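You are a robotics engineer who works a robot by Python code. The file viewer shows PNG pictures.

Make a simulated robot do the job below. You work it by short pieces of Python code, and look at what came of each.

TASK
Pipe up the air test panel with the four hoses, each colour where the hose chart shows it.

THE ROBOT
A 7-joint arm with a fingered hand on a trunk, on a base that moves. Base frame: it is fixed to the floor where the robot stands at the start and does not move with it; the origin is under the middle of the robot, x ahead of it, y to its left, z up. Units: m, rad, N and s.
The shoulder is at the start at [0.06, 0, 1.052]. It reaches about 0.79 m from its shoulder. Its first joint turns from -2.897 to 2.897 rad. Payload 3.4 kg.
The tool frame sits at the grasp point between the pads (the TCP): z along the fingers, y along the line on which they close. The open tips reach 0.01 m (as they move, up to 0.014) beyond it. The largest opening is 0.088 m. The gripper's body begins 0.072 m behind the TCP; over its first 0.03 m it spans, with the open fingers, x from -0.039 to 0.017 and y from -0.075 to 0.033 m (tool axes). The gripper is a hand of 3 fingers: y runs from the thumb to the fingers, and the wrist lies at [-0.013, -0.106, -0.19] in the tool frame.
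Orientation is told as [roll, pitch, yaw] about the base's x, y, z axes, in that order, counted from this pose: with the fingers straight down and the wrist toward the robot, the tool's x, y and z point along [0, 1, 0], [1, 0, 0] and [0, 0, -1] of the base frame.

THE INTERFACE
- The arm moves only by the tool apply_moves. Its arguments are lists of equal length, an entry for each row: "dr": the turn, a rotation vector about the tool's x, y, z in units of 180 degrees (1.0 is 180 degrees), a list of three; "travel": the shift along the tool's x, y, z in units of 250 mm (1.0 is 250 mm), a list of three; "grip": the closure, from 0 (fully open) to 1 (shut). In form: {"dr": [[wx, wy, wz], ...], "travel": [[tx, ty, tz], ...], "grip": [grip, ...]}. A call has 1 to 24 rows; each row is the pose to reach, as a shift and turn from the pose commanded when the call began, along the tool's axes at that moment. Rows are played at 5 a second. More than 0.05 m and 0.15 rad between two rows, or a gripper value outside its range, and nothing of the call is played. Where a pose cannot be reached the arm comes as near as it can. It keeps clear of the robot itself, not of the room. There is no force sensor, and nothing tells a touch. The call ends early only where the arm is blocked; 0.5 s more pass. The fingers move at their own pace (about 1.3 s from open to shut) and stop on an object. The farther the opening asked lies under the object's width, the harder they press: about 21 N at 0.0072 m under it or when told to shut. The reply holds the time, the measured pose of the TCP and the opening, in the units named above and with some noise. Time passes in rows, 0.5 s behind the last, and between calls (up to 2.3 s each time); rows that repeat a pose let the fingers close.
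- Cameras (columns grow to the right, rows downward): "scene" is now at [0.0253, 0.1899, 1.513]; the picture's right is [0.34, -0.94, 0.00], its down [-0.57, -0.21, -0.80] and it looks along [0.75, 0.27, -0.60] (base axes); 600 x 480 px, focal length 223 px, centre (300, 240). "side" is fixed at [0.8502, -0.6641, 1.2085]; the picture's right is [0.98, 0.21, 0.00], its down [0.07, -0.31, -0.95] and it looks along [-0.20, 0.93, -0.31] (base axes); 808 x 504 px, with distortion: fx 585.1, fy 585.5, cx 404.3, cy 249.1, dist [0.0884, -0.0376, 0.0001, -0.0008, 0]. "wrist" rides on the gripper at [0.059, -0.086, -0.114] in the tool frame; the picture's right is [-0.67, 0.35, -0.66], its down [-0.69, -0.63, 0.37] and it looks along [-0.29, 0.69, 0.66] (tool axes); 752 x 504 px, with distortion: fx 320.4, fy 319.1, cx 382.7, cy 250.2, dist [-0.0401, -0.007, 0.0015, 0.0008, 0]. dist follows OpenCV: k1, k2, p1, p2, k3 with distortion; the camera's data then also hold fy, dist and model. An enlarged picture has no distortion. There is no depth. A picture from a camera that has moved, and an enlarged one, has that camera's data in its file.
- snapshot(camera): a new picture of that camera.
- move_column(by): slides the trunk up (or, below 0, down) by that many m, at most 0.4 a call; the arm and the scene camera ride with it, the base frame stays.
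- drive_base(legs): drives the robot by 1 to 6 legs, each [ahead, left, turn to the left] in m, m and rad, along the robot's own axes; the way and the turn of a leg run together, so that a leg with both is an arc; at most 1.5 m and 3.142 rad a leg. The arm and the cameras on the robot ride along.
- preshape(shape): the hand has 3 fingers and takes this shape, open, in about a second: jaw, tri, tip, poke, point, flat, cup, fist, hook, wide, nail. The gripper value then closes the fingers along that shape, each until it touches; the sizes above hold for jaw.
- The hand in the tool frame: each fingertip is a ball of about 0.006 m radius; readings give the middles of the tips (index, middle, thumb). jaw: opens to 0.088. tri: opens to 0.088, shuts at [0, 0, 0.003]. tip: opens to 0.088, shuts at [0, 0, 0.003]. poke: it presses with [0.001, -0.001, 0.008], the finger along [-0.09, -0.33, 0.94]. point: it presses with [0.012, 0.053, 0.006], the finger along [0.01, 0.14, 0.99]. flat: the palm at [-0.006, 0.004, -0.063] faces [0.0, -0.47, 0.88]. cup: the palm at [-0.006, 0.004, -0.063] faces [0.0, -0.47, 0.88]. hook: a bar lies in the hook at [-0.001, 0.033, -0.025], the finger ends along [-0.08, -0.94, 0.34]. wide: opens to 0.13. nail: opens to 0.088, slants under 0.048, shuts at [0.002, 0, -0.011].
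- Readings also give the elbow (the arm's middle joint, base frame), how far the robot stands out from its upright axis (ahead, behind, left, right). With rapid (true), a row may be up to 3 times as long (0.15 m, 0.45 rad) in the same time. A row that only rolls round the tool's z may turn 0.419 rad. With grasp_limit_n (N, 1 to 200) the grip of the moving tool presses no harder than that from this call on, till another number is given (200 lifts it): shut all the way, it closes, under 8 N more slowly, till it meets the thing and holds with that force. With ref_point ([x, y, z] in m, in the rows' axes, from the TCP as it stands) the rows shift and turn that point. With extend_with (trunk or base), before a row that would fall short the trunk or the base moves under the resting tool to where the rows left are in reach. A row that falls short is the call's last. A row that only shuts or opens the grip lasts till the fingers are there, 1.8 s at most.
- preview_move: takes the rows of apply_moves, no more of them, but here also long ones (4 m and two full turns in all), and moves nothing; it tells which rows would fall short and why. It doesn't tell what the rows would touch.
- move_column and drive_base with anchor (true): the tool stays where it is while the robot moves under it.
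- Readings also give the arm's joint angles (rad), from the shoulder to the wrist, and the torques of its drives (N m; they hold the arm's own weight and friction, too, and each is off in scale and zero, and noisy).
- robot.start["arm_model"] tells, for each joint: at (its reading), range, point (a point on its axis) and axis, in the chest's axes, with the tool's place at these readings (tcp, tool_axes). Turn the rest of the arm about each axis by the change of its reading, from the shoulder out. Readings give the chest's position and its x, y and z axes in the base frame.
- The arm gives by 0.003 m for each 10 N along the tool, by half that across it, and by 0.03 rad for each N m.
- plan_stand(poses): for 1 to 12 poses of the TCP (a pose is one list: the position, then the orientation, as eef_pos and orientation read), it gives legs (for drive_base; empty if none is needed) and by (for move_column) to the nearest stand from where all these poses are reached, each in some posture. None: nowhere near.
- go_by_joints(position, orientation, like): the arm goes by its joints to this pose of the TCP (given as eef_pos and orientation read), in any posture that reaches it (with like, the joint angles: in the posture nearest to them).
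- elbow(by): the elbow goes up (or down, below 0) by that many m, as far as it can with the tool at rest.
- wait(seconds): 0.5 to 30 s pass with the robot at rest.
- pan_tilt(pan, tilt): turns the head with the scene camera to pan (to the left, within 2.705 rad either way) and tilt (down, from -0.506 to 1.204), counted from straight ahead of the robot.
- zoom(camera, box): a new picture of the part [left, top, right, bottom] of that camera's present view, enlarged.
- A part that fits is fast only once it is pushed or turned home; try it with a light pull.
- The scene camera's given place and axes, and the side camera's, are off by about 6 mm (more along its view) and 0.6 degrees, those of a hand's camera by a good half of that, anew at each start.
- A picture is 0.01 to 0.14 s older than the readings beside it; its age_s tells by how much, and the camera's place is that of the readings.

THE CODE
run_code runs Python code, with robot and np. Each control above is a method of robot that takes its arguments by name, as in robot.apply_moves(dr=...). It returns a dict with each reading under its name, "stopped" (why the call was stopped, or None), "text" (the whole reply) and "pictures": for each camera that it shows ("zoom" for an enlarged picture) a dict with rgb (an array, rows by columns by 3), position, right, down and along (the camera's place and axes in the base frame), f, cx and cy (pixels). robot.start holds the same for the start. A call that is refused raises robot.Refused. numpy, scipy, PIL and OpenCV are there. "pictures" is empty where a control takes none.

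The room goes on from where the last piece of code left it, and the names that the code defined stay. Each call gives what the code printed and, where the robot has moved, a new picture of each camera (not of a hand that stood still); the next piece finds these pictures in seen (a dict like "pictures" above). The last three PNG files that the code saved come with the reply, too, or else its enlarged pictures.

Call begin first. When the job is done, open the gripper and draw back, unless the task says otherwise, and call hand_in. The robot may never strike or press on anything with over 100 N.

Request:
begin()

```text
The code runs in /workdir/runs/start0.
t: 0.0
eef_pos: [0.4628, -0.0373, 1.158]
orientation: [0.0, 0.001, 0.001]
gripper_width: 0.0875
shape: jaw
fingertips: [[0.0053, 0.0494, 0.002], [-0.009, 0.0491, 0.0028], [-0.0007, -0.0498, 0.0008]]
joint angles: [0.091, -0.162, -0.068, 1.737, 0.106, 0.93, -0.195]
joint torques: [-0.02, -5.23, 0.1, -5.44, 0.11, -0.41, 0.06]
elbow: [0.052, -0.0025, 1.3159]
trunk travel left (down, up): [-0.525, 0.065]
robot x, y, heading: [-0.0019, -0.002, -0.004]
stands out: [0.527, 0.245, 0.262, 0.237]
chest position: [-0.0013, 0.0007, 1.0515]
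chest axes: [[1.0, 0.0, 0.0005], [0.0, 1.0, -0.0005], [-0.0005, 0.0005, 1.0]]
head pan, tilt: [0.347, 0.648]
at 0 s; pictures: scene, wrist, side
```

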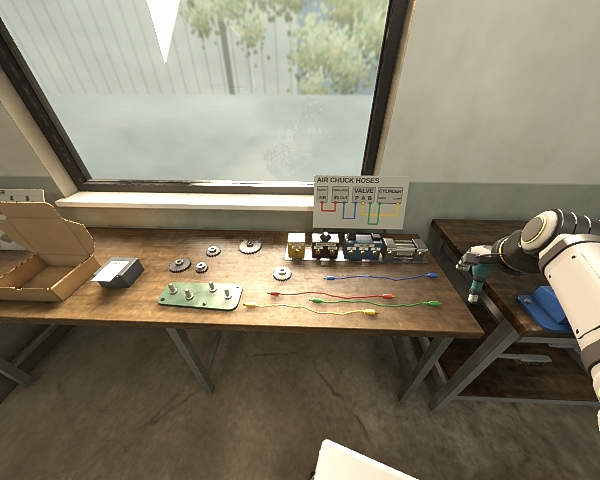

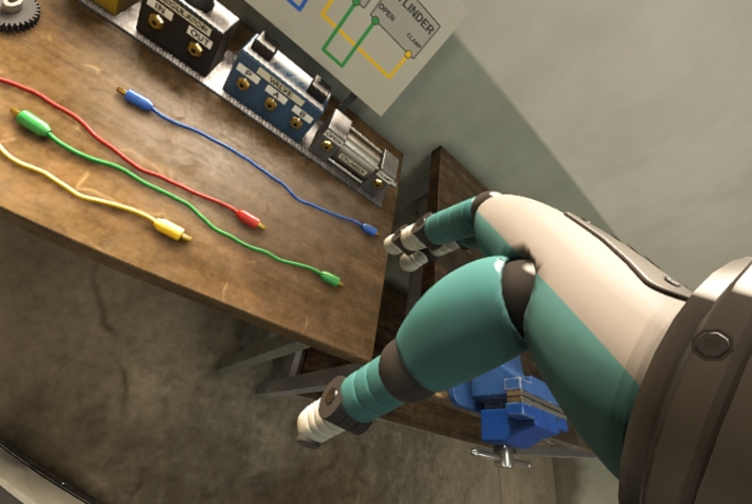

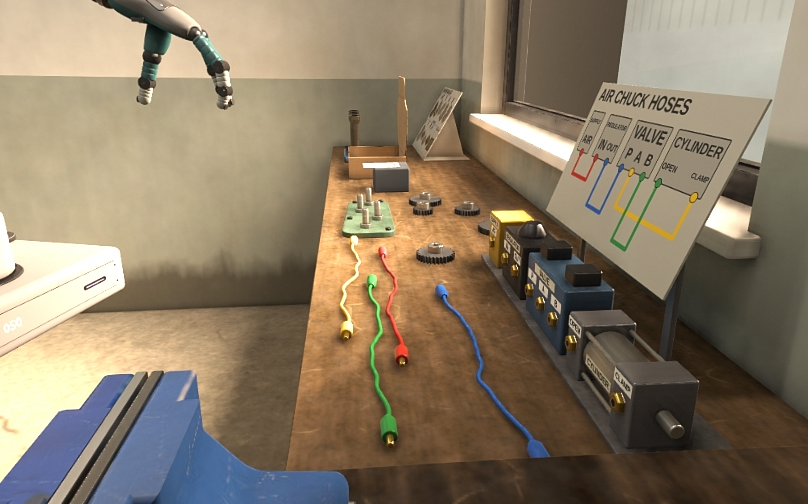

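```python
import numpy as np, json
from PIL import Image
print(robot.start.keys())
print(robot.start['arm_model'])
for k,v in robot.start['pictures'].items():
    print(k,{a:b for a,b in v.items() if a!='rgb'})
z=robot.zoom(camera='scene',box=[300,165,420,245]); Image.fromarray(z['pictures']['zoom']['rgb']).save('a.png')
print({a:b for a,b in z['pictures']['zoom'].items() if a!='rgb'}, z['pictures']['zoom']['rgb'].shape)
z=robot.zoom(camera='scene',box=[275,215,445,320]); Image.fromarray(z['pictures']['zoom']['rgb']).save('b.png')
z=robot.zoom(camera='side',box=[460,200,760,480]); Image.fromarray(z['pictures']['zoom']['rgb']).save('c.png')
```

```text
dict_keys(['stopped', 'text', 't', 'eef_pos', 'orientation', 'gripper_width', 'shape', 'fingertips', 'joint angles', 'joint torques', 'elbow', 'trunk travel left (down, up)', 'robot x, y, heading', 'stands out', 'chest position', 'chest axes', 'head pan, tilt', 'pictures', 'arm_model'])
{'at': [0.09058, -0.16301, -0.0672, 1.73695, 0.10681, 0.93078, -0.19618], 'range': [[-2.86234, 2.86234], [-1.46608, 2.05949], [-2.56563, 2.56563], [0.03491, 2.56563], [-2.86234, 2.86234], [-2.00713, 2.00713], [-3.00197, 3.00197]], 'point': [[0.0605, -0.0004, -0.1532], [0.0606, -0.0005, 0.0003], [0.048, 0.0006, 0.0774], [0.052, -0.0022, 0.2628], [0.1502, -0.0181, 0.2966], [0.3589, -0.0511, 0.2958], [0.401, -0.0511, 0.2398]], 'axis': [[-0.0005, 0.0005, -1.0], [0.0905, 0.9959, 0.0004], [-0.1611, 0.0142, 0.9868], [0.1563, 0.9876, 0.0113], [0.9877, -0.1563, -0.0041], [0.1557, 0.9808, 0.1178], [0.6014, 0.0005, -0.7989]], 'slides': [False, False, False, False, False, False, False], 'tcp': [0.4647, -0.0383, 0.1059], 'tool_axes': [[-0.0001, 1.0, 0.0005], [1.0, 0.0001, -0.0005], [-0.0005, 0.0005, -1.0]]}
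scene {'position': array([0.0253, 0.1899, 1.513 ]), 'right': array([ 3.402e-01, -9.403e-01,  6.000e-04]), 'down': array([-0.5665, -0.2055, -0.798 ]), 'along': array([ 0.7505,  0.2711, -0.6026]), 'f': 223.4, 'cx': 300.0, 'cy': 240.0, 'age_s': 0.074}
wrist {'position': array([0.3782, 0.0221, 1.2714]), 'right': array([ 0.3493, -0.6688,  0.6563]), 'down': array([-0.6277, -0.687 , -0.3661]), 'along': array([ 0.6957, -0.2841, -0.6597]), 'f': 320.4, 'cx': 382.7, 'cy': 250.2, 'fy': 319.1, 'dist': array([-0.0401, -0.007 ,  0.0015,  0.0008,  0.    ]), 'model': 'radial', 'age_s': 0.094}
side {'position': array([ 0.8502, -0.6641,  1.2085]), 'right': array([0.9773, 0.212 , 0.    ]), 'down': array([ 0.0662, -0.3052, -0.95  ]), 'along': array([-0.2014,  0.9284, -0.3123]), 'f': 585.1, 'cx': 404.3, 'cy': 249.1, 'fy': 585.5, 'dist': array([ 0.0884, -0.0376,  0.0001, -0.0008,  0.    ]), 'model': 'radial', 'age_s': 0.086}
{'position': array([0.0253, 0.1899, 1.513 ]), 'right': array([ 3.402e-01, -9.403e-01,  6.000e-04]), 'down': array([-0.5665, -0.2055, -0.798 ]), 'along': array([ 0.7505,  0.2711, -0.6026]), 'f': 1116.9, 'cx': 0.0, 'cy': 415.0, 'age_s': 0.074} (480, 600, 3)
at 0 s; pictures: a.png, b.png, c.png
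```

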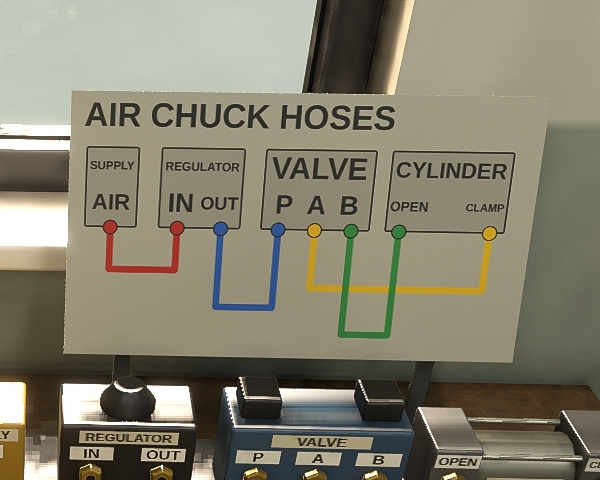

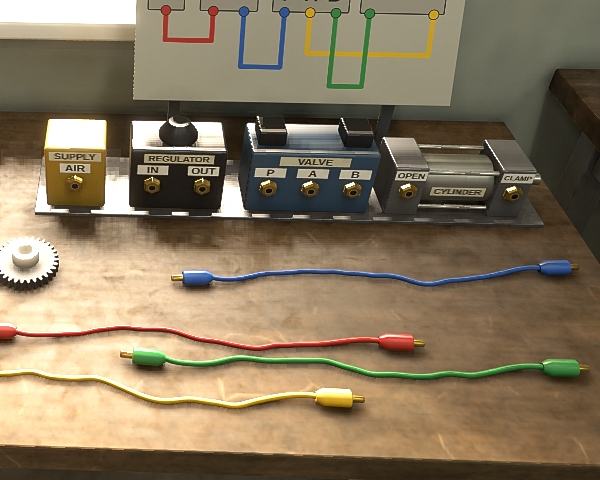

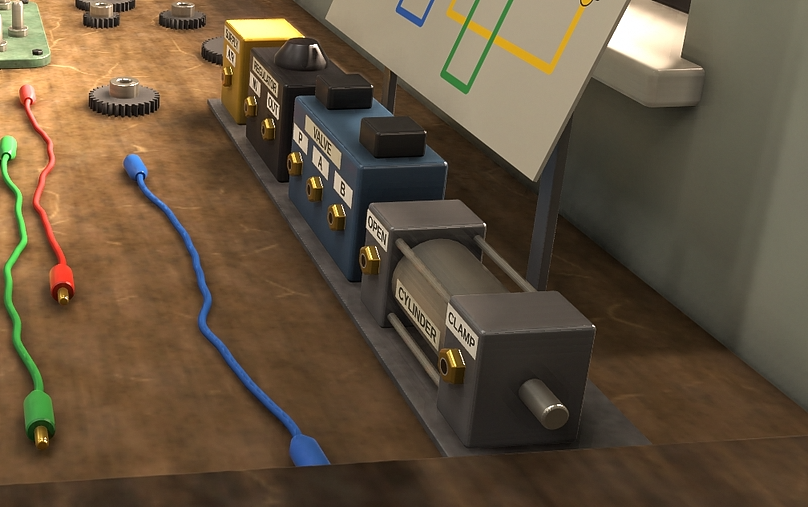

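```python
import cv2
from scipy.spatial.transform import Rotation as Rot
def camR(c): return np.array([c['right'],c['down'],c['along']]).T
def camK(c): return np.array([[c['f'],0,c['cx']],[0,c.get('fy',c['f']),c['cy']],[0,0,1.]])
def ray(c,u,v):
    d=c.get('dist',None)
    p=cv2.undistortPoints(np.array([[[u,v]]],float),camK(c),None if d is None else np.array(d))[0,0]
    r=camR(c)@np.array([p[0],p[1],1.]); return np.array(c['position']),r/np.linalg.norm(r)
def proj(c,P):
    P=np.atleast_2d(P); q=(P-c['position'])@camR(c)
    d=c.get('dist',None)
    uv,_=cv2.projectPoints(q.reshape(-1,1,3),np.zeros(3),np.zeros(3),camK(c),np.zeros(5) if d is None else np.array(d))
    return uv.reshape(-1,2)
def tri(rays):
    A=np.zeros((3,3));b=np.zeros(3)
    for o,r in rays:
        M=np.eye(3)-np.outer(r,r);A+=M;b+=M@o
    P=np.linalg.solve(A,b)
    return P,[float(np.linalg.norm(np.cross(P-o,r))) for o,r in rays]
def onz(c,u,v,z):
    o,r=ray(c,u,v); return o+r*(z-o[2])/r[2]
np.set_printoptions(precision=4,suppress=True)
S=robot.start['pictures']
zb=robot.zoom(camera='scene',box=[275,215,445,320])['pictures']['zoom']
zc=robot.zoom(camera='side',box=[460,200,760,480])['pictures']['zoom']
pts={'AIR':((75,184),(227,76),None),'IN':((152,186),(251,107),(155,21)),'OUT':((202,187),(268,129),(195,49)),'P':((268,188),(294,164),(243,83)),'A':((310,189),(313,188),(270,103)),'B':((352,190),(336,216),(297,123)),'OPEN':((408,192),(368,260),(326,146)),'CLAMP':((513,194),(449,365),(378,183)),
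'blueL':((197,277),(134,168),(139,100)),'greenR':((561,367),(39,410),(330,278)),'redR':((397,342),(61,280),(248,218)),'greenL':((149,358),(9,147),(33,123))}
for k,(a,b,w) in pts.items():
    rs=[ray(zb,*a),ray(zc,*b)]
    if w: rs.append(ray(S['wrist'],*w))
    print(k,*tri(rs))
```

```text
AIR [0.7784 0.481  0.845 ] [0.007942191411364185, 0.00794219141136427]
IN [0.8122 0.3825 0.8463] [0.010600361633024746, 0.005053916450565587, 0.005967072996374549]
OUT [0.832  0.3189 0.8472] [0.010735272764895555, 0.004672448886906077, 0.00665212056862262]
P [0.8585 0.2361 0.8476] [0.010248399400178021, 0.003228770594530928, 0.00745220391860206]
A [0.8745 0.1842 0.848 ] [0.010085019667558277, 0.003416351855080189, 0.006997955097263783]
B [0.892  0.1306 0.8479] [0.010566231099187327, 0.003895656677360562, 0.007433717752187163]
OPEN [0.9129 0.0626 0.8463] [0.009300539638126049, 0.003796863293322295, 0.005863169196780605]
CLAMP [ 0.9548 -0.0673  0.8474] [0.009734565492517288, 0.002289937965287785, 0.007735896775611604]
blueL [0.7076 0.293  0.8074] [0.008913406090456155, 0.003381428066623793, 0.006238982627746767]
greenR [ 0.7101 -0.1107  0.8082] [0.007410486207465443, 0.003121402220277758, 0.005155232650339982]
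redR [0.6868 0.0587 0.8069] [0.008058607629755625, 0.0030480008092473774, 0.0056415237103926525]
greenL [0.5729 0.3163 0.8075] [0.010309462897488693, 0.006126888052481811, 0.004771573291326028]
at 0 s; pictures: 005_zoom.png, 006_zoom.png
```

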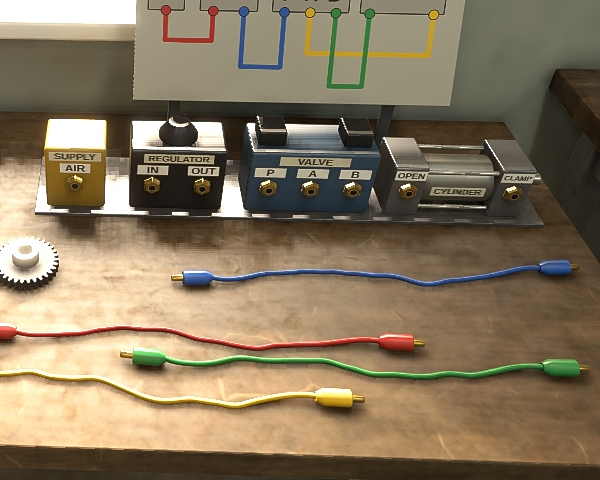

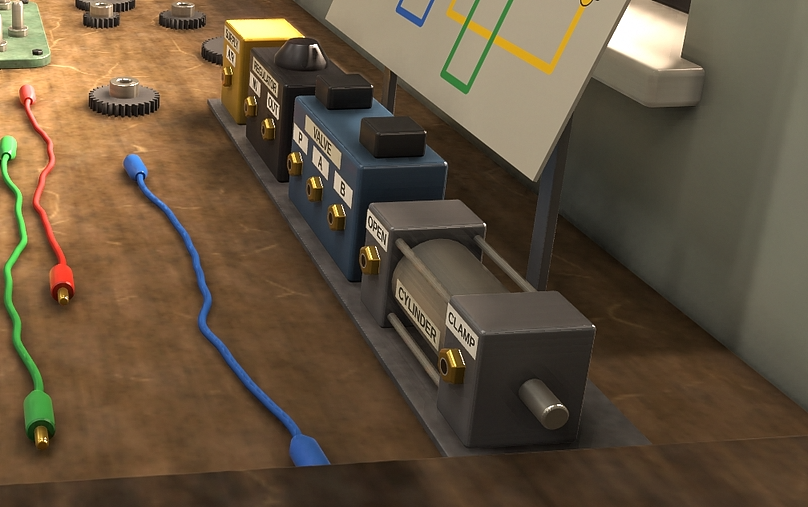

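```python
h0=np.arctan2(0.9548-0.7784,0.481+0.0673); print(h0)
N0=np.array([np.cos(h0),np.sin(h0),0]);L0=np.array([-np.sin(h0),np.cos(h0),0]);Z=np.array([0,0,1.])
def nl(P): return np.array([P@N0,P@L0,P[2]])
print('ports',nl(np.array([0.7784,0.481,0.845])),nl(np.array([0.9548,-0.0673,0.8474])))
for uv in [(300,329),(480,337),(100,322)]: print('edge scene',nl(onz(S['scene'],*uv,0.8)))
for uv in [(288,460),(310,300),(328,180)]: print('edge side',nl(onz(S['side'],*uv,0.8)))
for nm,a,b in [('chartBL',(313,228),(546,207)),('chartBR',(403,229),(665,299)),('chartTL',(315,175),(604,83)),('chartTR',(410,176),(771,99)),('base corner',(326,440),(118,248))]:
    P,e=tri([ray(S['scene'],*a),ray(S['side'],*b)]); print(nm,P,nl(P),e)
for nm,a,b in [('valve FR top',(378,151),(360,172)),('valve FL top',(241,150),(293,98)),('knob',(179,122),(300,42)),('btn',(356,124),(392,123))]:
    P,e=tri([ray(zb,*a),ray(zc,*b)]); print(nm,P,nl(P),e)
z=robot.zoom(camera='side',box=[320,385,455,469]); Image.fromarray(z['pictures']['zoom']['rgb']).save('a.png'); za=z['pictures']['zoom']
z=robot.zoom(camera='side',box=[80,0,280,125]); Image.fromarray(z['pictures']['zoom']['rgb']).save('b.png')
z=robot.zoom(camera='wrist',box=[220,60,345,144]); Image.fromarray(z['pictures']['zoom']['rgb']).save('c.png')
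```

```text
0.31126392404675407
ports [0.8883 0.2195 0.845 ] [ 0.8883 -0.3565  0.8474]
edge scene [0.5141 0.1881 0.8   ]
edge scene [ 0.5068 -0.4182  0.8   ]
edge scene [0.5154 0.9009 0.8   ]
edge side [ 0.5348 -0.3556  0.8   ]
edge side [0.5336 0.0745 0.8   ]
edge side [0.5383 1.1341 0.8   ]
chartBL [0.8766 0.4321 0.9313] [0.9668 0.1429 0.9313] [0.011133319404557914, 0.011133319404557697]
chartBR [1.0097 0.0316 0.9283] [ 0.9709 -0.2792  0.9283] [0.0069711680232639635, 0.0069711680232640415]
chartTL [0.9596 0.4558 1.1528] [1.0531 0.1399 1.1528] [0.008037124402536299, 0.008037124402536755]
chartTR [1.0882 0.059  1.1531] [ 1.054  -0.2771  1.1531] [0.007397544752618711, 0.007397544752618153]
base corner [0.1613 0.1812 0.8901] [0.2091 0.1231 0.8901] [0.002850278225077295, 0.002850278225077129]
valve FR top [0.9065 0.1127 0.8961] [ 0.8975 -0.1703  0.8961] [0.0015319984258740807, 0.00153199842587432]
valve FL top [0.8534 0.2794 0.8948] [0.8979 0.0046 0.8948] [0.0033073637539348657, 0.0033073637539349173]
knob [0.855  0.3641 0.9215] [0.9255 0.0847 0.9215] [0.006657766523162408, 0.006657766523162387]
btn [0.9273 0.1468 0.9214] [ 0.9277 -0.1442  0.9214] [0.005598458559253842, 0.0055984585592539285]
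at 0 s; pictures: a.png, b.png, c.png
```

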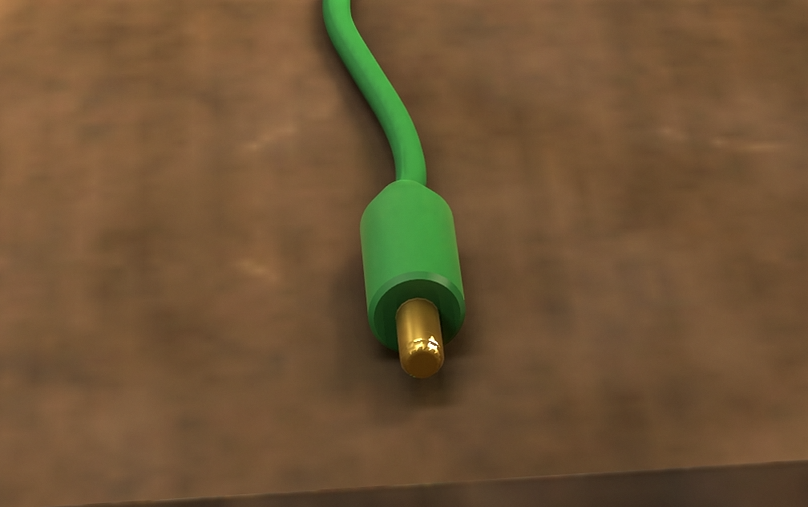

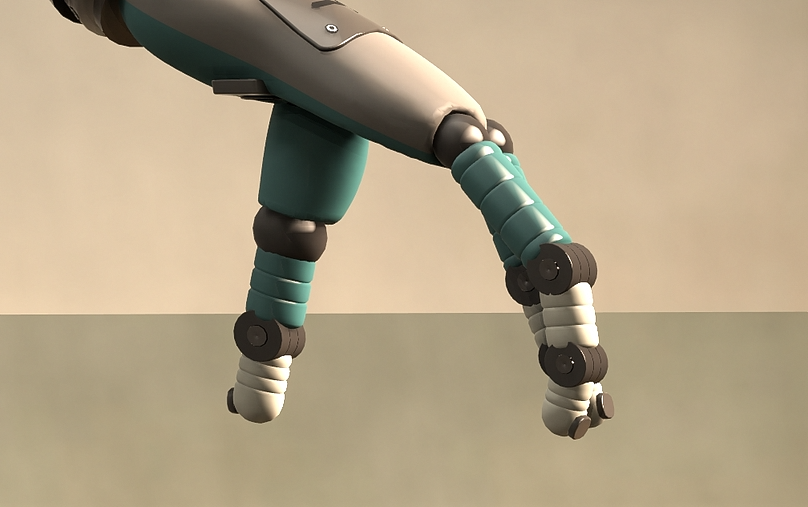

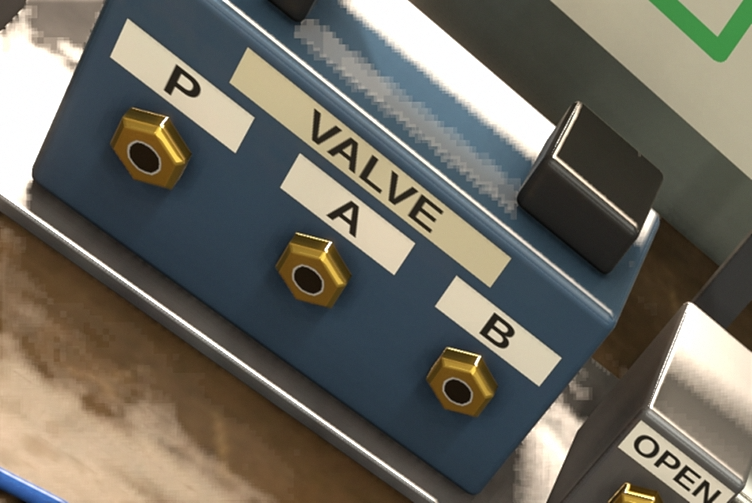

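```python
from scipy.optimize import least_squares
AM=robot.start['arm_model']
q_at=np.array(AM['at']);JP=np.array(AM['point']);JA=np.array(AM['axis']);JA/=np.linalg.norm(JA,axis=1)[:,None];RNG=np.array(AM['range'])
T0=np.array(AM['tcp']);R0m=np.array(AM['tool_axes']).T
u_,s_,v_=np.linalg.svd(R0m);R0m=u_@v_
Rref=np.array([[0,1,0],[1,0,0],[0,0,-1.]]).T
def ori2R(o): return Rot.from_euler('xyz',o).as_matrix()@Rref
def R2ori(R): return Rot.from_matrix(R@Rref.T).as_euler('xyz')
def rv(v): return Rot.from_rotvec(v).as_matrix()
def fk(q,allp=False):
    R=np.eye(3);t=np.zeros(3);ps=[]
    for i in range(7):
        ps.append(R@JP[i]+t)
        Ri=rv(JA[i]*(q[i]-q_at[i])); ti=JP[i]-Ri@JP[i]
        t=R@ti+t;R=R@Ri
    if allp: return R@T0+t,R@R0m,np.array(ps)
    return R@T0+t,R@R0m
def ik(p,R,q0,w=0.002):
    def f(q):
        pp,RR=fk(q); return np.r_[(pp-p),0.2*Rot.from_matrix(RR@R.T).as_rotvec(),w*(q-q0)*0.3]
    s=least_squares(f,np.clip(q0,RNG[:,0]+.06,RNG[:,1]-.06),bounds=(RNG[:,0]+.05,RNG[:,1]-.05),max_nfev=60)
    return s.x,np.linalg.norm(s.fun[:6])
def yawR(y,tilt=0): return rv(Z*y)@Rref@rv(np.array([0,tilt,0]))
# stand in table frame: robot centre n,l ; heading aligned with the panel
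import time
for rn,rl in [(0.22,-0.1),(0.26,-0.1),(0.26,-0.2)]:
    ch=np.array([rn,rl,1.10])
    print('stand',rn,rl)
    for nm,l in [('AIR',0.22),('P',-0.04),('CLAMP',-0.357)]:
        for yaw in (np.pi/2,-np.pi/2):
            q,e=ik(np.array([0.87,l,0.847])-ch,yawR(yaw),q_at)
            print(nm,round(yaw,2),q.round(2),round(e,4))
print(nl(np.array([0.7076,0.293,0.8074])),nl(np.array([0.7101,-0.1107,0.8082])),nl(np.array([0.6868,0.0587,0.8069])),nl(np.array([0.5729,0.3163,0.8075])))
```

```text
stand 0.22 -0.1
AIR 1.57 [-0.34  1.55  0.05  0.24  0.63  1.02 -1.45] 0.0465
AIR -1.57 [-0.69  1.54 -0.39  0.24 -0.14  1.39  2.2 ] 0.0983
P 1.57 [ 0.14  1.56  0.49  0.24  0.15  1.34 -1.72] 0.0217
P -1.57 [-0.32  1.55 -0.31  0.24 -0.3   1.48  1.9 ] 0.0192
CLAMP 1.57 [ 0.57  1.53  0.19  0.24  0.37  1.39 -2.16] 0.0886
CLAMP -1.57 [ 0.18  1.58 -0.68  0.24  0.04  1.16  1.44] 0.0168
stand 0.26 -0.1
AIR 1.57 [-0.33  1.55  0.26  0.24  0.39  1.09 -1.39] 0.0206
AIR -1.57 [-0.74  1.55 -0.58  0.24  0.06  1.49  2.2 ] 0.0768
P 1.57 [ 0.19  1.39  0.36  0.57  0.3   1.28 -1.78] 0.0
P -1.57 [-0.46  1.39 -0.5   0.61 -0.12  1.38  1.91] 0.0
CLAMP 1.57 [ 0.6   1.53  0.19  0.24  0.36  1.49 -2.17] 0.0657
CLAMP -1.57 [ 0.07  1.37 -0.58  0.69 -0.08  1.    1.45] 0.0
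stand 0.26 -0.2
AIR 1.57 [-0.49  1.56  0.26  0.24  0.38  0.89 -1.28] 0.0507
AIR -1.57 [-0.81  1.53 -0.25  0.24 -0.23  1.38  2.33] 0.1218
P 1.57 [ 0.01  1.4   0.38  0.55  0.3   1.18 -1.63] 0.0
P -1.57 [-0.51  1.55 -0.36  0.24 -0.21  1.58  2.04] 0.0185
CLAMP 1.57 [ 0.5   1.55  0.45  0.24  0.14  1.52 -2.02] 0.0329
CLAMP -1.57 [-0.19  1.27 -0.62  0.92 -0.07  1.    1.59] 0.0
[0.7633 0.0622 0.8074] [ 0.6421 -0.3229  0.8082] [ 0.6718 -0.1545  0.8069] [0.6422 0.1256 0.8075]
at 0 s; pictures: none, as the robot has not moved
```

```python
r=robot.pan_tilt(pan=0.3,tilt=1.2)
print(r['text'])
c=r['pictures']['scene']
print({a:b for a,b in c.items() if a!='rgb'})
for uv in [(208,392),(412,392),(432,405)]: print('foot',nl(onz(S['scene'],*uv,0.0)))
Image.fromarray(c['rgb']).resize((1200,960),Image.LANCZOS).save('a.png')
```

```text
t: 1.4
eef_pos: [0.4625, -0.0376, 1.1579]
orientation: [-0.002, -0.001, 0.001]
gripper_width: 0.0875
shape: jaw
fingertips: [[0.0053, 0.0494, 0.002], [-0.009, 0.0491, 0.0028], [-0.0007, -0.0498, 0.0008]]
joint angles: [0.091, -0.164, -0.068, 1.738, 0.106, 0.93, -0.197]
joint torques: [-0.04, -5.16, 0.07, -5.45, 0.13, -0.41, 0.07]
elbow: [0.052, -0.0025, 1.3159]
trunk travel left (down, up): [-0.525, 0.065]
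robot x, y, heading: [-0.0019, -0.002, -0.004]
stands out: [0.527, 0.245, 0.252, 0.237]
chest position: [-0.0013, 0.0007, 1.0515]
chest axes: [[1.0, 0.0, 0.0005], [0.0, 1.0, -0.0005], [-0.0005, 0.0005, 1.0]]
head pan, tilt: [0.3, 1.199]
Traceback (most recent call last):
  File "code5", line 4, in <module>
    c=r['pictures']['scene']
      ~~~~~~~~~~~~~^^^^^^^^^
KeyError: 'scene'
at 1 s; pictures: scene, wrist, side
```

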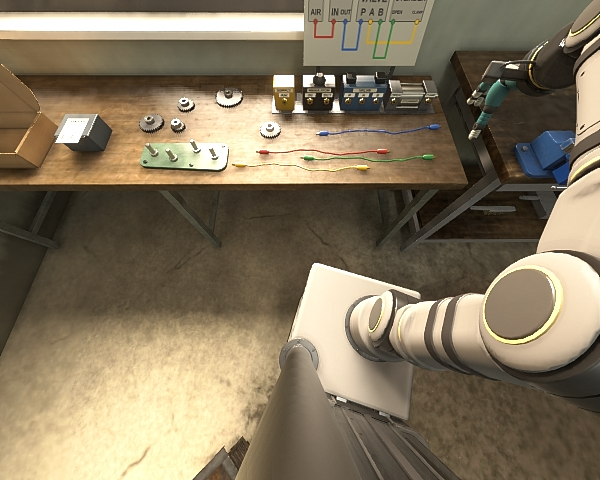

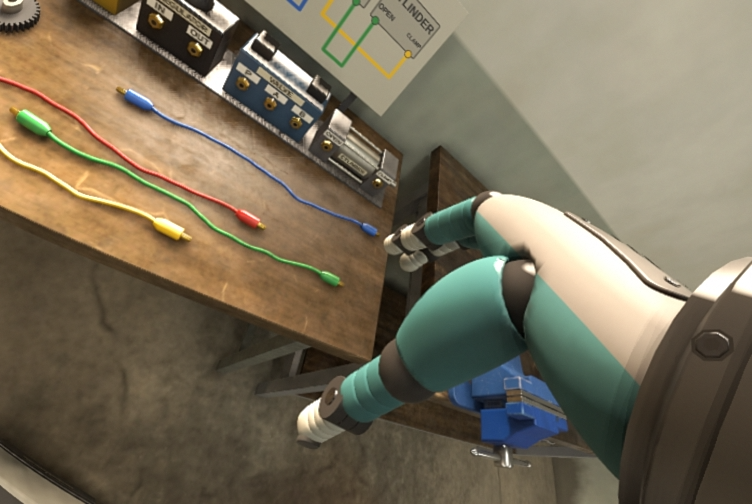

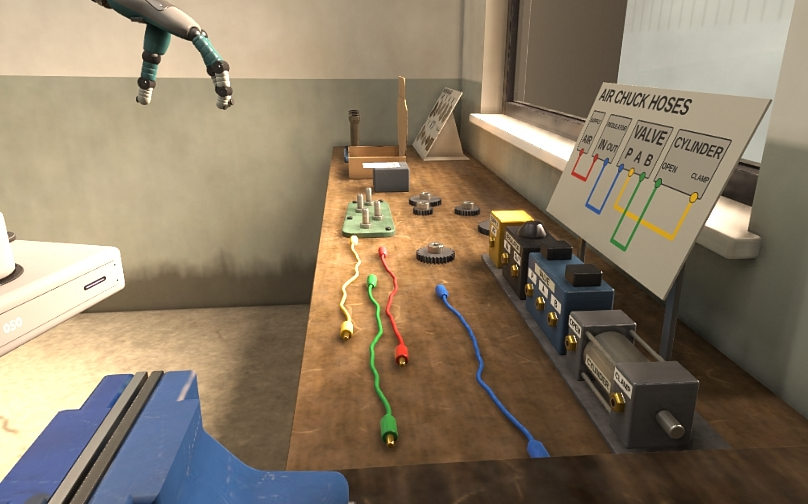

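```python
c=seen['scene']
print({a:b for a,b in c.items() if a!='rgb'})
for uv in [(218,246),(379,246),(403,250),(55,248)]: print('foot',nl(onz(c,*uv,0.0)))
for uv in [(172,192),(432,192),(467,187),(498,180),(452,52),(436,78),(230,187)]: print('top',uv,nl(onz(c,*uv,0.8)))
for uv in [(314,263),(420,292),(408,421)]: print('plat',uv,onz(c,*uv,0.89))
for uv in [(245,438),(195,478)]: print('base',uv,onz(c,*uv,0.25))
print(nl(tri([ray(c,498,180),ray(S['scene'],521,336)])[0]))
```

```text
{'position': array([-0.0053,  0.1759,  1.4705]), 'right': array([ 0.2963, -0.9551,  0.0006]), 'down': array([-0.89  , -0.2763, -0.3628]), 'along': array([ 0.3467,  0.1069, -0.9319]), 'f': 223.4, 'cx': 300.0, 'cy': 240.0, 'age_s': 0.082}
foot [0.5821 0.7356 0.    ]
foot [ 0.5706 -0.3898  0.    ]
foot [ 0.5395 -0.5524  0.    ]
foot [0.5789 1.8682 0.    ]
top (172, 192) [0.4954 0.6137 0.8   ]
top (432, 192) [ 0.4862 -0.3001  0.8   ]
top (467, 187) [ 0.5057 -0.4291  0.8   ]
top (498, 180) [ 0.5343 -0.5491  0.8   ]
top (452, 52) [ 1.2694 -0.5728  0.8   ]
top (436, 78) [ 1.0842 -0.4529  0.8   ]
top (230, 187) [0.5141 0.4121 0.8   ]
plat (314, 263) [0.1586 0.187  0.89  ]
plat (420, 292) [ 0.1654 -0.0929  0.89  ]
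plat (408, 421) [-0.1148 -0.0982  0.89  ]
base (245, 438) [-0.5068  0.2705  0.25  ]
base (195, 478) [-0.6909  0.4179  0.25  ]
[ 0.4097 -0.3723  0.9733]
at 1 s; pictures: none, as the robot has not moved
```

```python
class St: pass
st=St(); st.grip=0.0
def sync(r):
    st.r=r; st.p=np.array(r['eef_pos']); st.R=ori2R(r['orientation'])
def meas(r=None):
    r=r or st.r
    return np.array(r['eef_pos']),ori2R(r['orientation'])
def show(r=None):
    r=r or st.r
    p,R=meas(r)
    print('t',r['t'],'tcp nl',nl(p),'ori',np.array(r['orientation'])-[0,0,h0],'w',r['gripper_width'],'q',np.array(r['joint angles']).round(2),'stopped',r['stopped'])
def path(way,step=0.03,astep=0.12,hold=0,**kw):
    """way: list of (p,R,grip) absolute"""
    rows=[];p,R,g=st.p,st.R,st.grip
    for (p1,R1,g1) in way:
        p1=p if p1 is None else np.array(p1,float);R1=R if R1 is None else R1;g1=g if g1 is None else g1
        w=Rot.from_matrix(R.T@R1).as_rotvec()
        n=int(max(1,np.ceil(np.linalg.norm(p1-p)/step-1e-6),np.ceil(np.linalg.norm(w)/astep-1e-6)))
        for i in range(1,n+1): rows.append((p+(p1-p)*i/n,R@rv(w*i/n),g1))
        p,R,g=p1,R1,g1
    rows+=[rows[-1]]*hold
    while rows:
        ch,rows=rows[:24],rows[24:]
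        r=robot.apply_moves(dr=[(Rot.from_matrix(st.R.T@b).as_rotvec()/np.pi).tolist() for a,b,c in ch],travel=[(st.R.T@(a-st.p)/0.25).tolist() for a,b,c in ch],grip=[float(c) for a,b,c in ch],**kw)
        st.p,st.R,st.grip=ch[-1];st.r=r
        pm,Rm=meas(r)
        if r['stopped'] or np.linalg.norm(pm-st.p)>0.012:
            print('PROBLEM',r['text']); sync(r); raise RuntimeError('move fell short')
    return r
def move(p=None,R=None,g=None,**kw): return path([(p,R,g)],**kw)
def W(n,l,z): return N0*n+L0*l+Z*z
def TR(yaw,tilt=0): return yawR(h0+yaw,tilt)
sync(robot.wait(seconds=0.5))
c0=np.array([0.06,0,0])
way=[(c0+rv(Z*a)@(st.p-c0),rv(Z*a)@st.R,0) for a in np.linspace(0,-1.45,8)[1:]]
p_home,R_home=st.p.copy(),st.R.copy()
r=path(way,step=0.045,astep=0.14)
print(r['text'],r['pictures'].keys())
```

```text
t: 6.2
eef_pos: [0.0727, -0.4041, 1.1573]
orientation: [-0.003, -0.004, -1.447]
gripper_width: 0.0875
shape: jaw
fingertips: [[0.0053, 0.0494, 0.002], [-0.009, 0.0491, 0.0028], [-0.0007, -0.0498, 0.0008]]
joint angles: [0.756, -0.234, -0.714, 1.74, -0.148, 0.932, -0.014]
joint torques: [-0.24, -2.39, 0.84, -5.5, 0.15, -0.51, 0.01]
elbow: [0.0205, 0.0064, 1.3101]
joints allow a turn about the tool's z of: [2.094, -1.571]
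trunk travel left (down, up): [-0.525, 0.065]
robot x, y, heading: [-0.0019, -0.002, -0.004]
stands out: [0.245, 0.245, 0.252, 0.47]
chest position: [-0.0017, 0.0004, 1.0515]
chest axes: [[1.0, 0.0, 0.001], [0.0, 1.0, -0.0002], [-0.001, 0.0002, 1.0]]
head pan, tilt: [0.3, 1.201] dict_keys([])
at 6 s; pictures: scene, wrist, side
```

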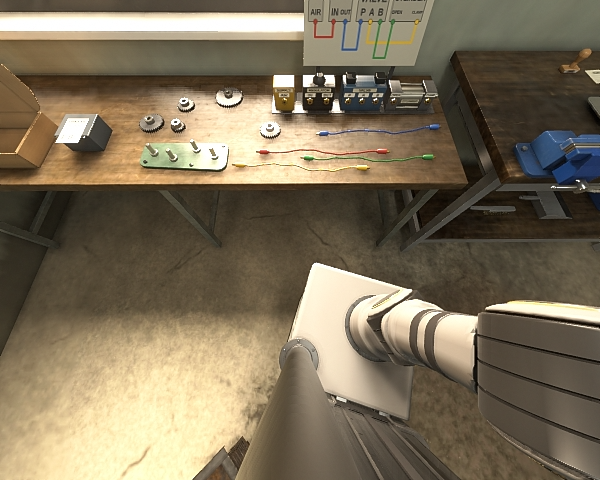

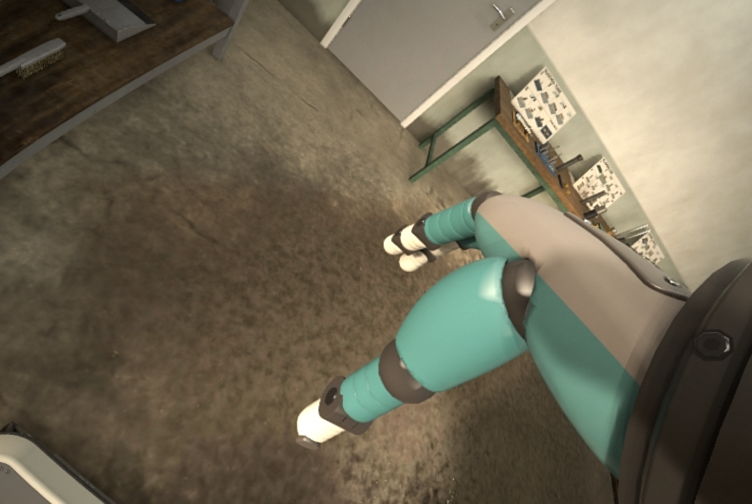

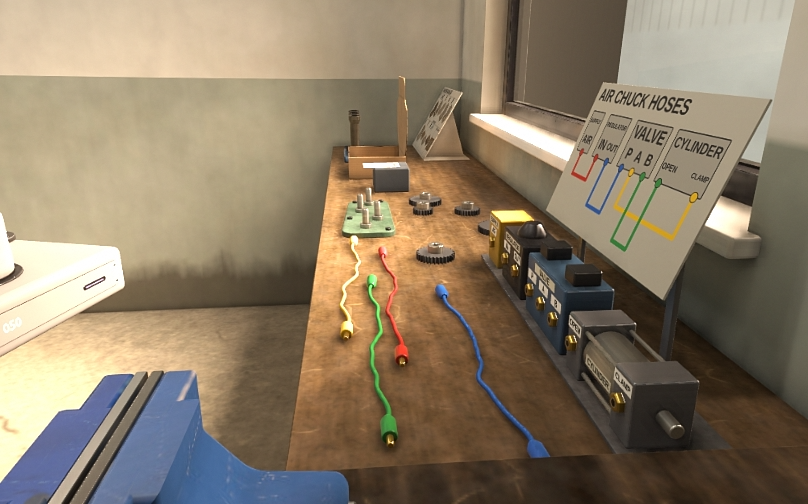

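```python
way=[(c0+rv(Z*a)@(p_home-c0),rv(Z*a)@R_home,0) for a in np.linspace(-1.45,0,8)[1:]]
r=path(way,step=0.045,astep=0.14); show()
def base(r=None):
    b=(r or st.r)['robot x, y, heading']; return np.array([np.array([b[0],b[1],0])@N0,np.array([b[0],b[1],0])@L0,b[2]-h0])
r=robot.drive_base(legs=[[0,0,h0+0.004]]); sync(r); print(base())
b=base()
r=robot.drive_base(legs=[[0.23-b[0],-0.10-b[1],0]]); sync(r); print(base()); show()
r=robot.pan_tilt(pan=0.0,tilt=1.0)
```

```text
t 10.1 tcp nl [ 0.4309 -0.1809  1.1572] ori [ 0.002   0.002  -0.3103] w 0.0875 q [ 0.09 -0.15 -0.08  1.72  0.11  0.94 -0.21] stopped None
[0.0004 0.003  0.0137]
[ 0.2302 -0.1002  0.0107]
t 13.6 tcp nl [ 0.6991 -0.1347  1.1572] ori [0.002  0.002  0.0117] w 0.0875 q [ 0.09 -0.15 -0.08  1.72  0.12  0.94 -0.21] stopped None
at 15 s; pictures: scene, wrist, side
```

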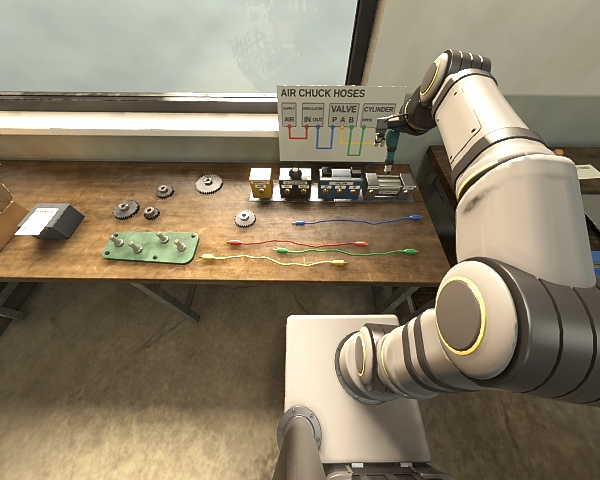

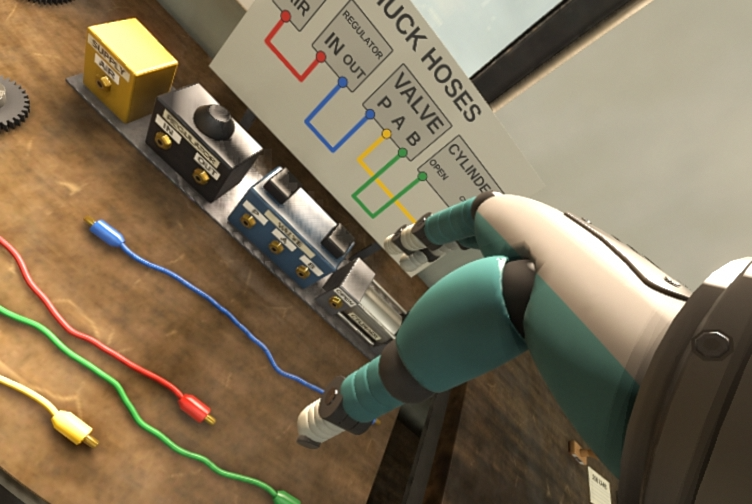

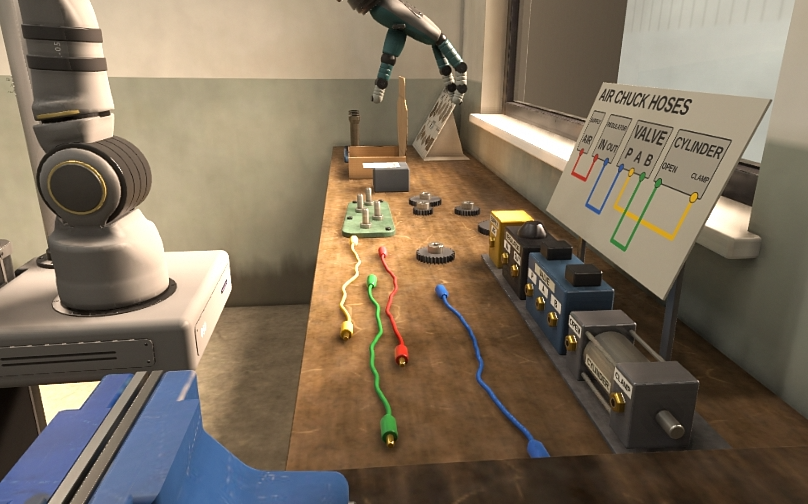

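```python
b=base()
r=robot.drive_base(legs=[[0.30-b[0],-0.08-b[1],0]]); sync(r); print(base()); show()
move(W(0.70,-0.20,1.05),TR(0))
for g in (0.5,0.7,0.8):
    r=move(g=g); print(g,r['gripper_width'],r['fingertips'])
def zoomat(cam,P,half=None,c=None,name=None):
    c=c or robot.snapshot(camera=cam)['pictures'][cam]
    H,Wd=c['rgb'].shape[:2]
    u,v=proj(c,P)[0]
    hw=half or Wd/12; hh=hw*H/Wd
    u=min(max(u,hw),Wd-hw);v=min(max(v,hh),H-hh)
    z=robot.zoom(camera=cam,box=[float(u-hw),float(v-hh),float(u+hw),float(v+hh)])['pictures']['zoom']
    if name: Image.fromarray(z['rgb']).save(name)
    return z
z=zoomat('side',st.p+Z*0.03,100,name='a.png')
z=zoomat('wrist',st.p,150,name='b.png')
```

```text
[ 0.3052 -0.0816  0.0067]
t 15.9 tcp nl [ 0.7684 -0.115   1.1574] ori [0.003  0.004  0.0097] w 0.0875 q [ 0.09 -0.15 -0.08  1.72  0.12  0.94 -0.21] stopped None
0.5 0.0433 [[0.0049, 0.0275, 0.0031], [-0.0084, 0.0282, 0.0027], [-0.0005, -0.0278, 0.0024]]
0.7 0.0257 [[0.0054, 0.0159, 0.0028], [-0.0093, 0.0187, 0.0029], [0.0001, -0.0172, 0.0019]]
0.8 0.0171 [[0.0045, 0.011, 0.0032], [-0.009, 0.0138, 0.0027], [0.0, -0.0097, 0.0006]]
at 22 s; pictures: scene, wrist, side, a.png, b.png
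```

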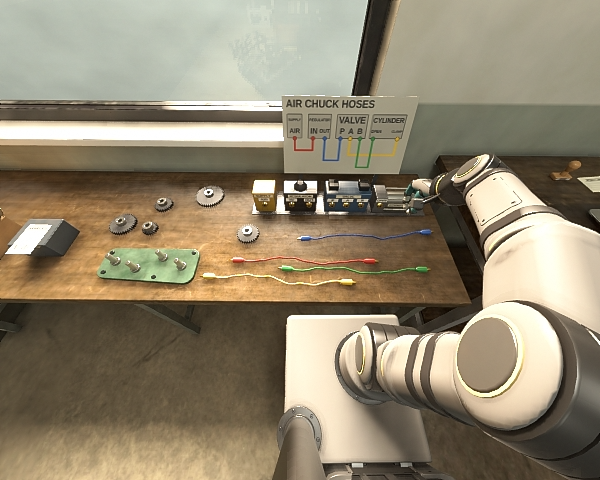

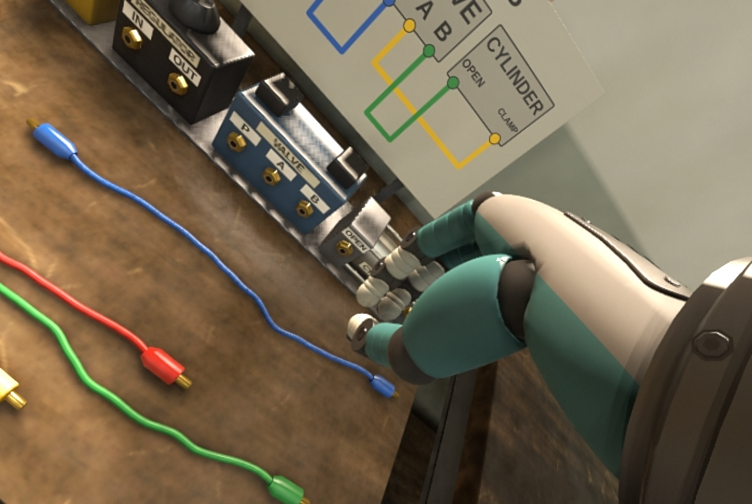

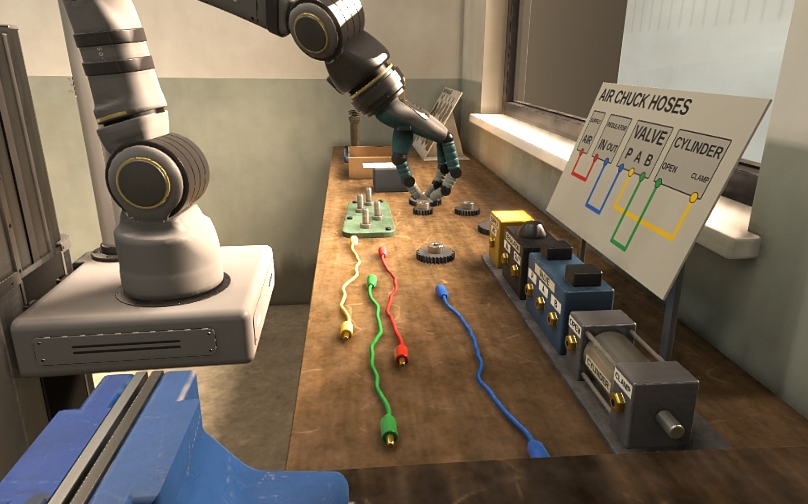

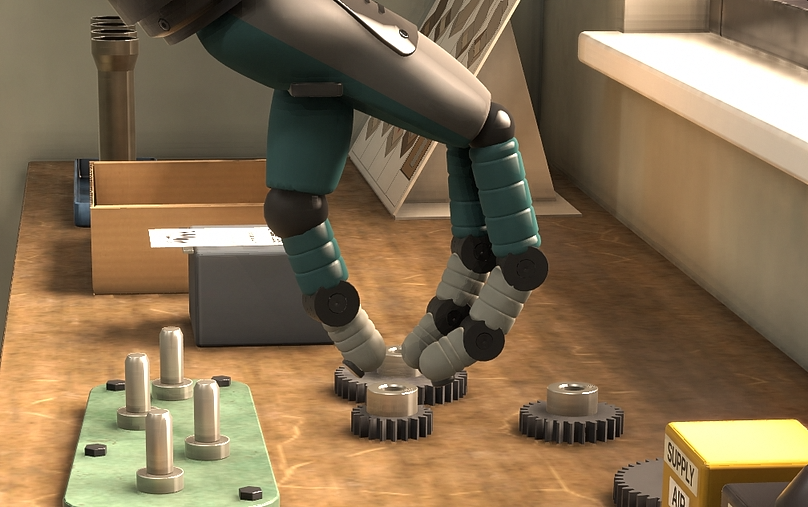

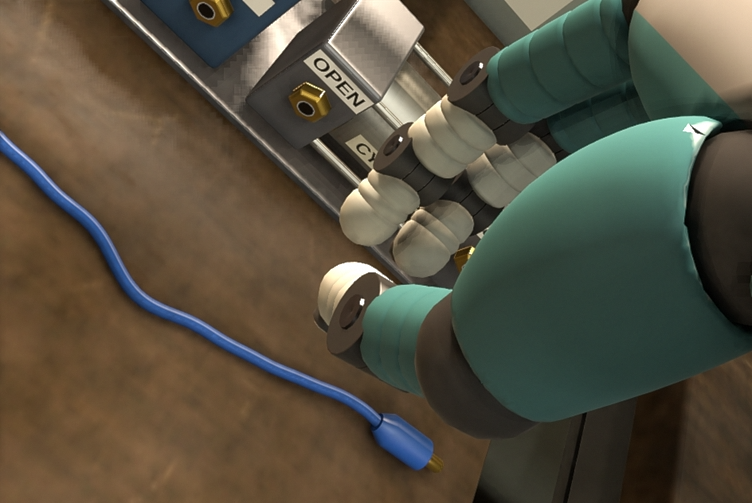

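```python
move(g=0.3)
move(W(0.74,-0.10,0.93),TR(0))
rs=[robot.snapshot(camera='wrist') for i in range(6)]
print(rs[0].keys())
for r in rs: 
    c=r['pictures']['wrist']; print(r.get('t'),r.get('eef_pos'),r.get('orientation'),c['position'],c['along'])
PORT={k:W(0.888,l,0.847) for k,l in dict(AIR=0.2195,IN=0.115,OUT=0.049,P=-0.038,A=-0.093,B=-0.149,OPEN=-0.22,CLAMP=-0.357).items()}
z=zoomat('wrist',PORT['A'],name='a.png'); print({a:b for a,b in z.items() if a!='rgb'})
z=zoomat('side',PORT['A'],name='b.png')
z=zoomat('scene',PORT['A'],name='c.png')
r=robot.wait(seconds=0.5);show(r);print(nl(st.p))
```

```text
dict_keys(['stopped', 'text', 'taken', 'pictures'])
None None None [0.636  0.1625 1.0441] [ 0.7472 -0.0601 -0.6619]
None None None [0.636  0.1625 1.0441] [ 0.7472 -0.0601 -0.6619]
None None None [0.636  0.1625 1.0441] [ 0.7472 -0.0601 -0.6619]
None None None [0.636  0.1625 1.0441] [ 0.7472 -0.0601 -0.6619]
None None None [0.636  0.1625 1.0441] [ 0.7472 -0.0601 -0.6619]
None None None [0.636  0.1625 1.0441] [ 0.7472 -0.0601 -0.6619]
{'position': array([0.636 , 0.1625, 1.0441]), 'right': array([ 0.5378, -0.5307,  0.6551]), 'down': array([-0.3906, -0.8455, -0.3642]), 'along': array([ 0.7472, -0.0601, -0.6619]), 'f': 1899.2, 'cx': 453.2, 'cy': 493.1, 'age_s': 0.092}
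t 25.1 tcp nl [ 0.7396 -0.0984  0.9303] ori [0.     0.004  0.0007] w 0.062 q [-0.03 -0.02 -0.17  2.37  0.44  0.18 -0.54] stopped None
[ 0.74 -0.1   0.93]
at 25 s; pictures: scene, wrist, side, a.png, b.png, c.png
```

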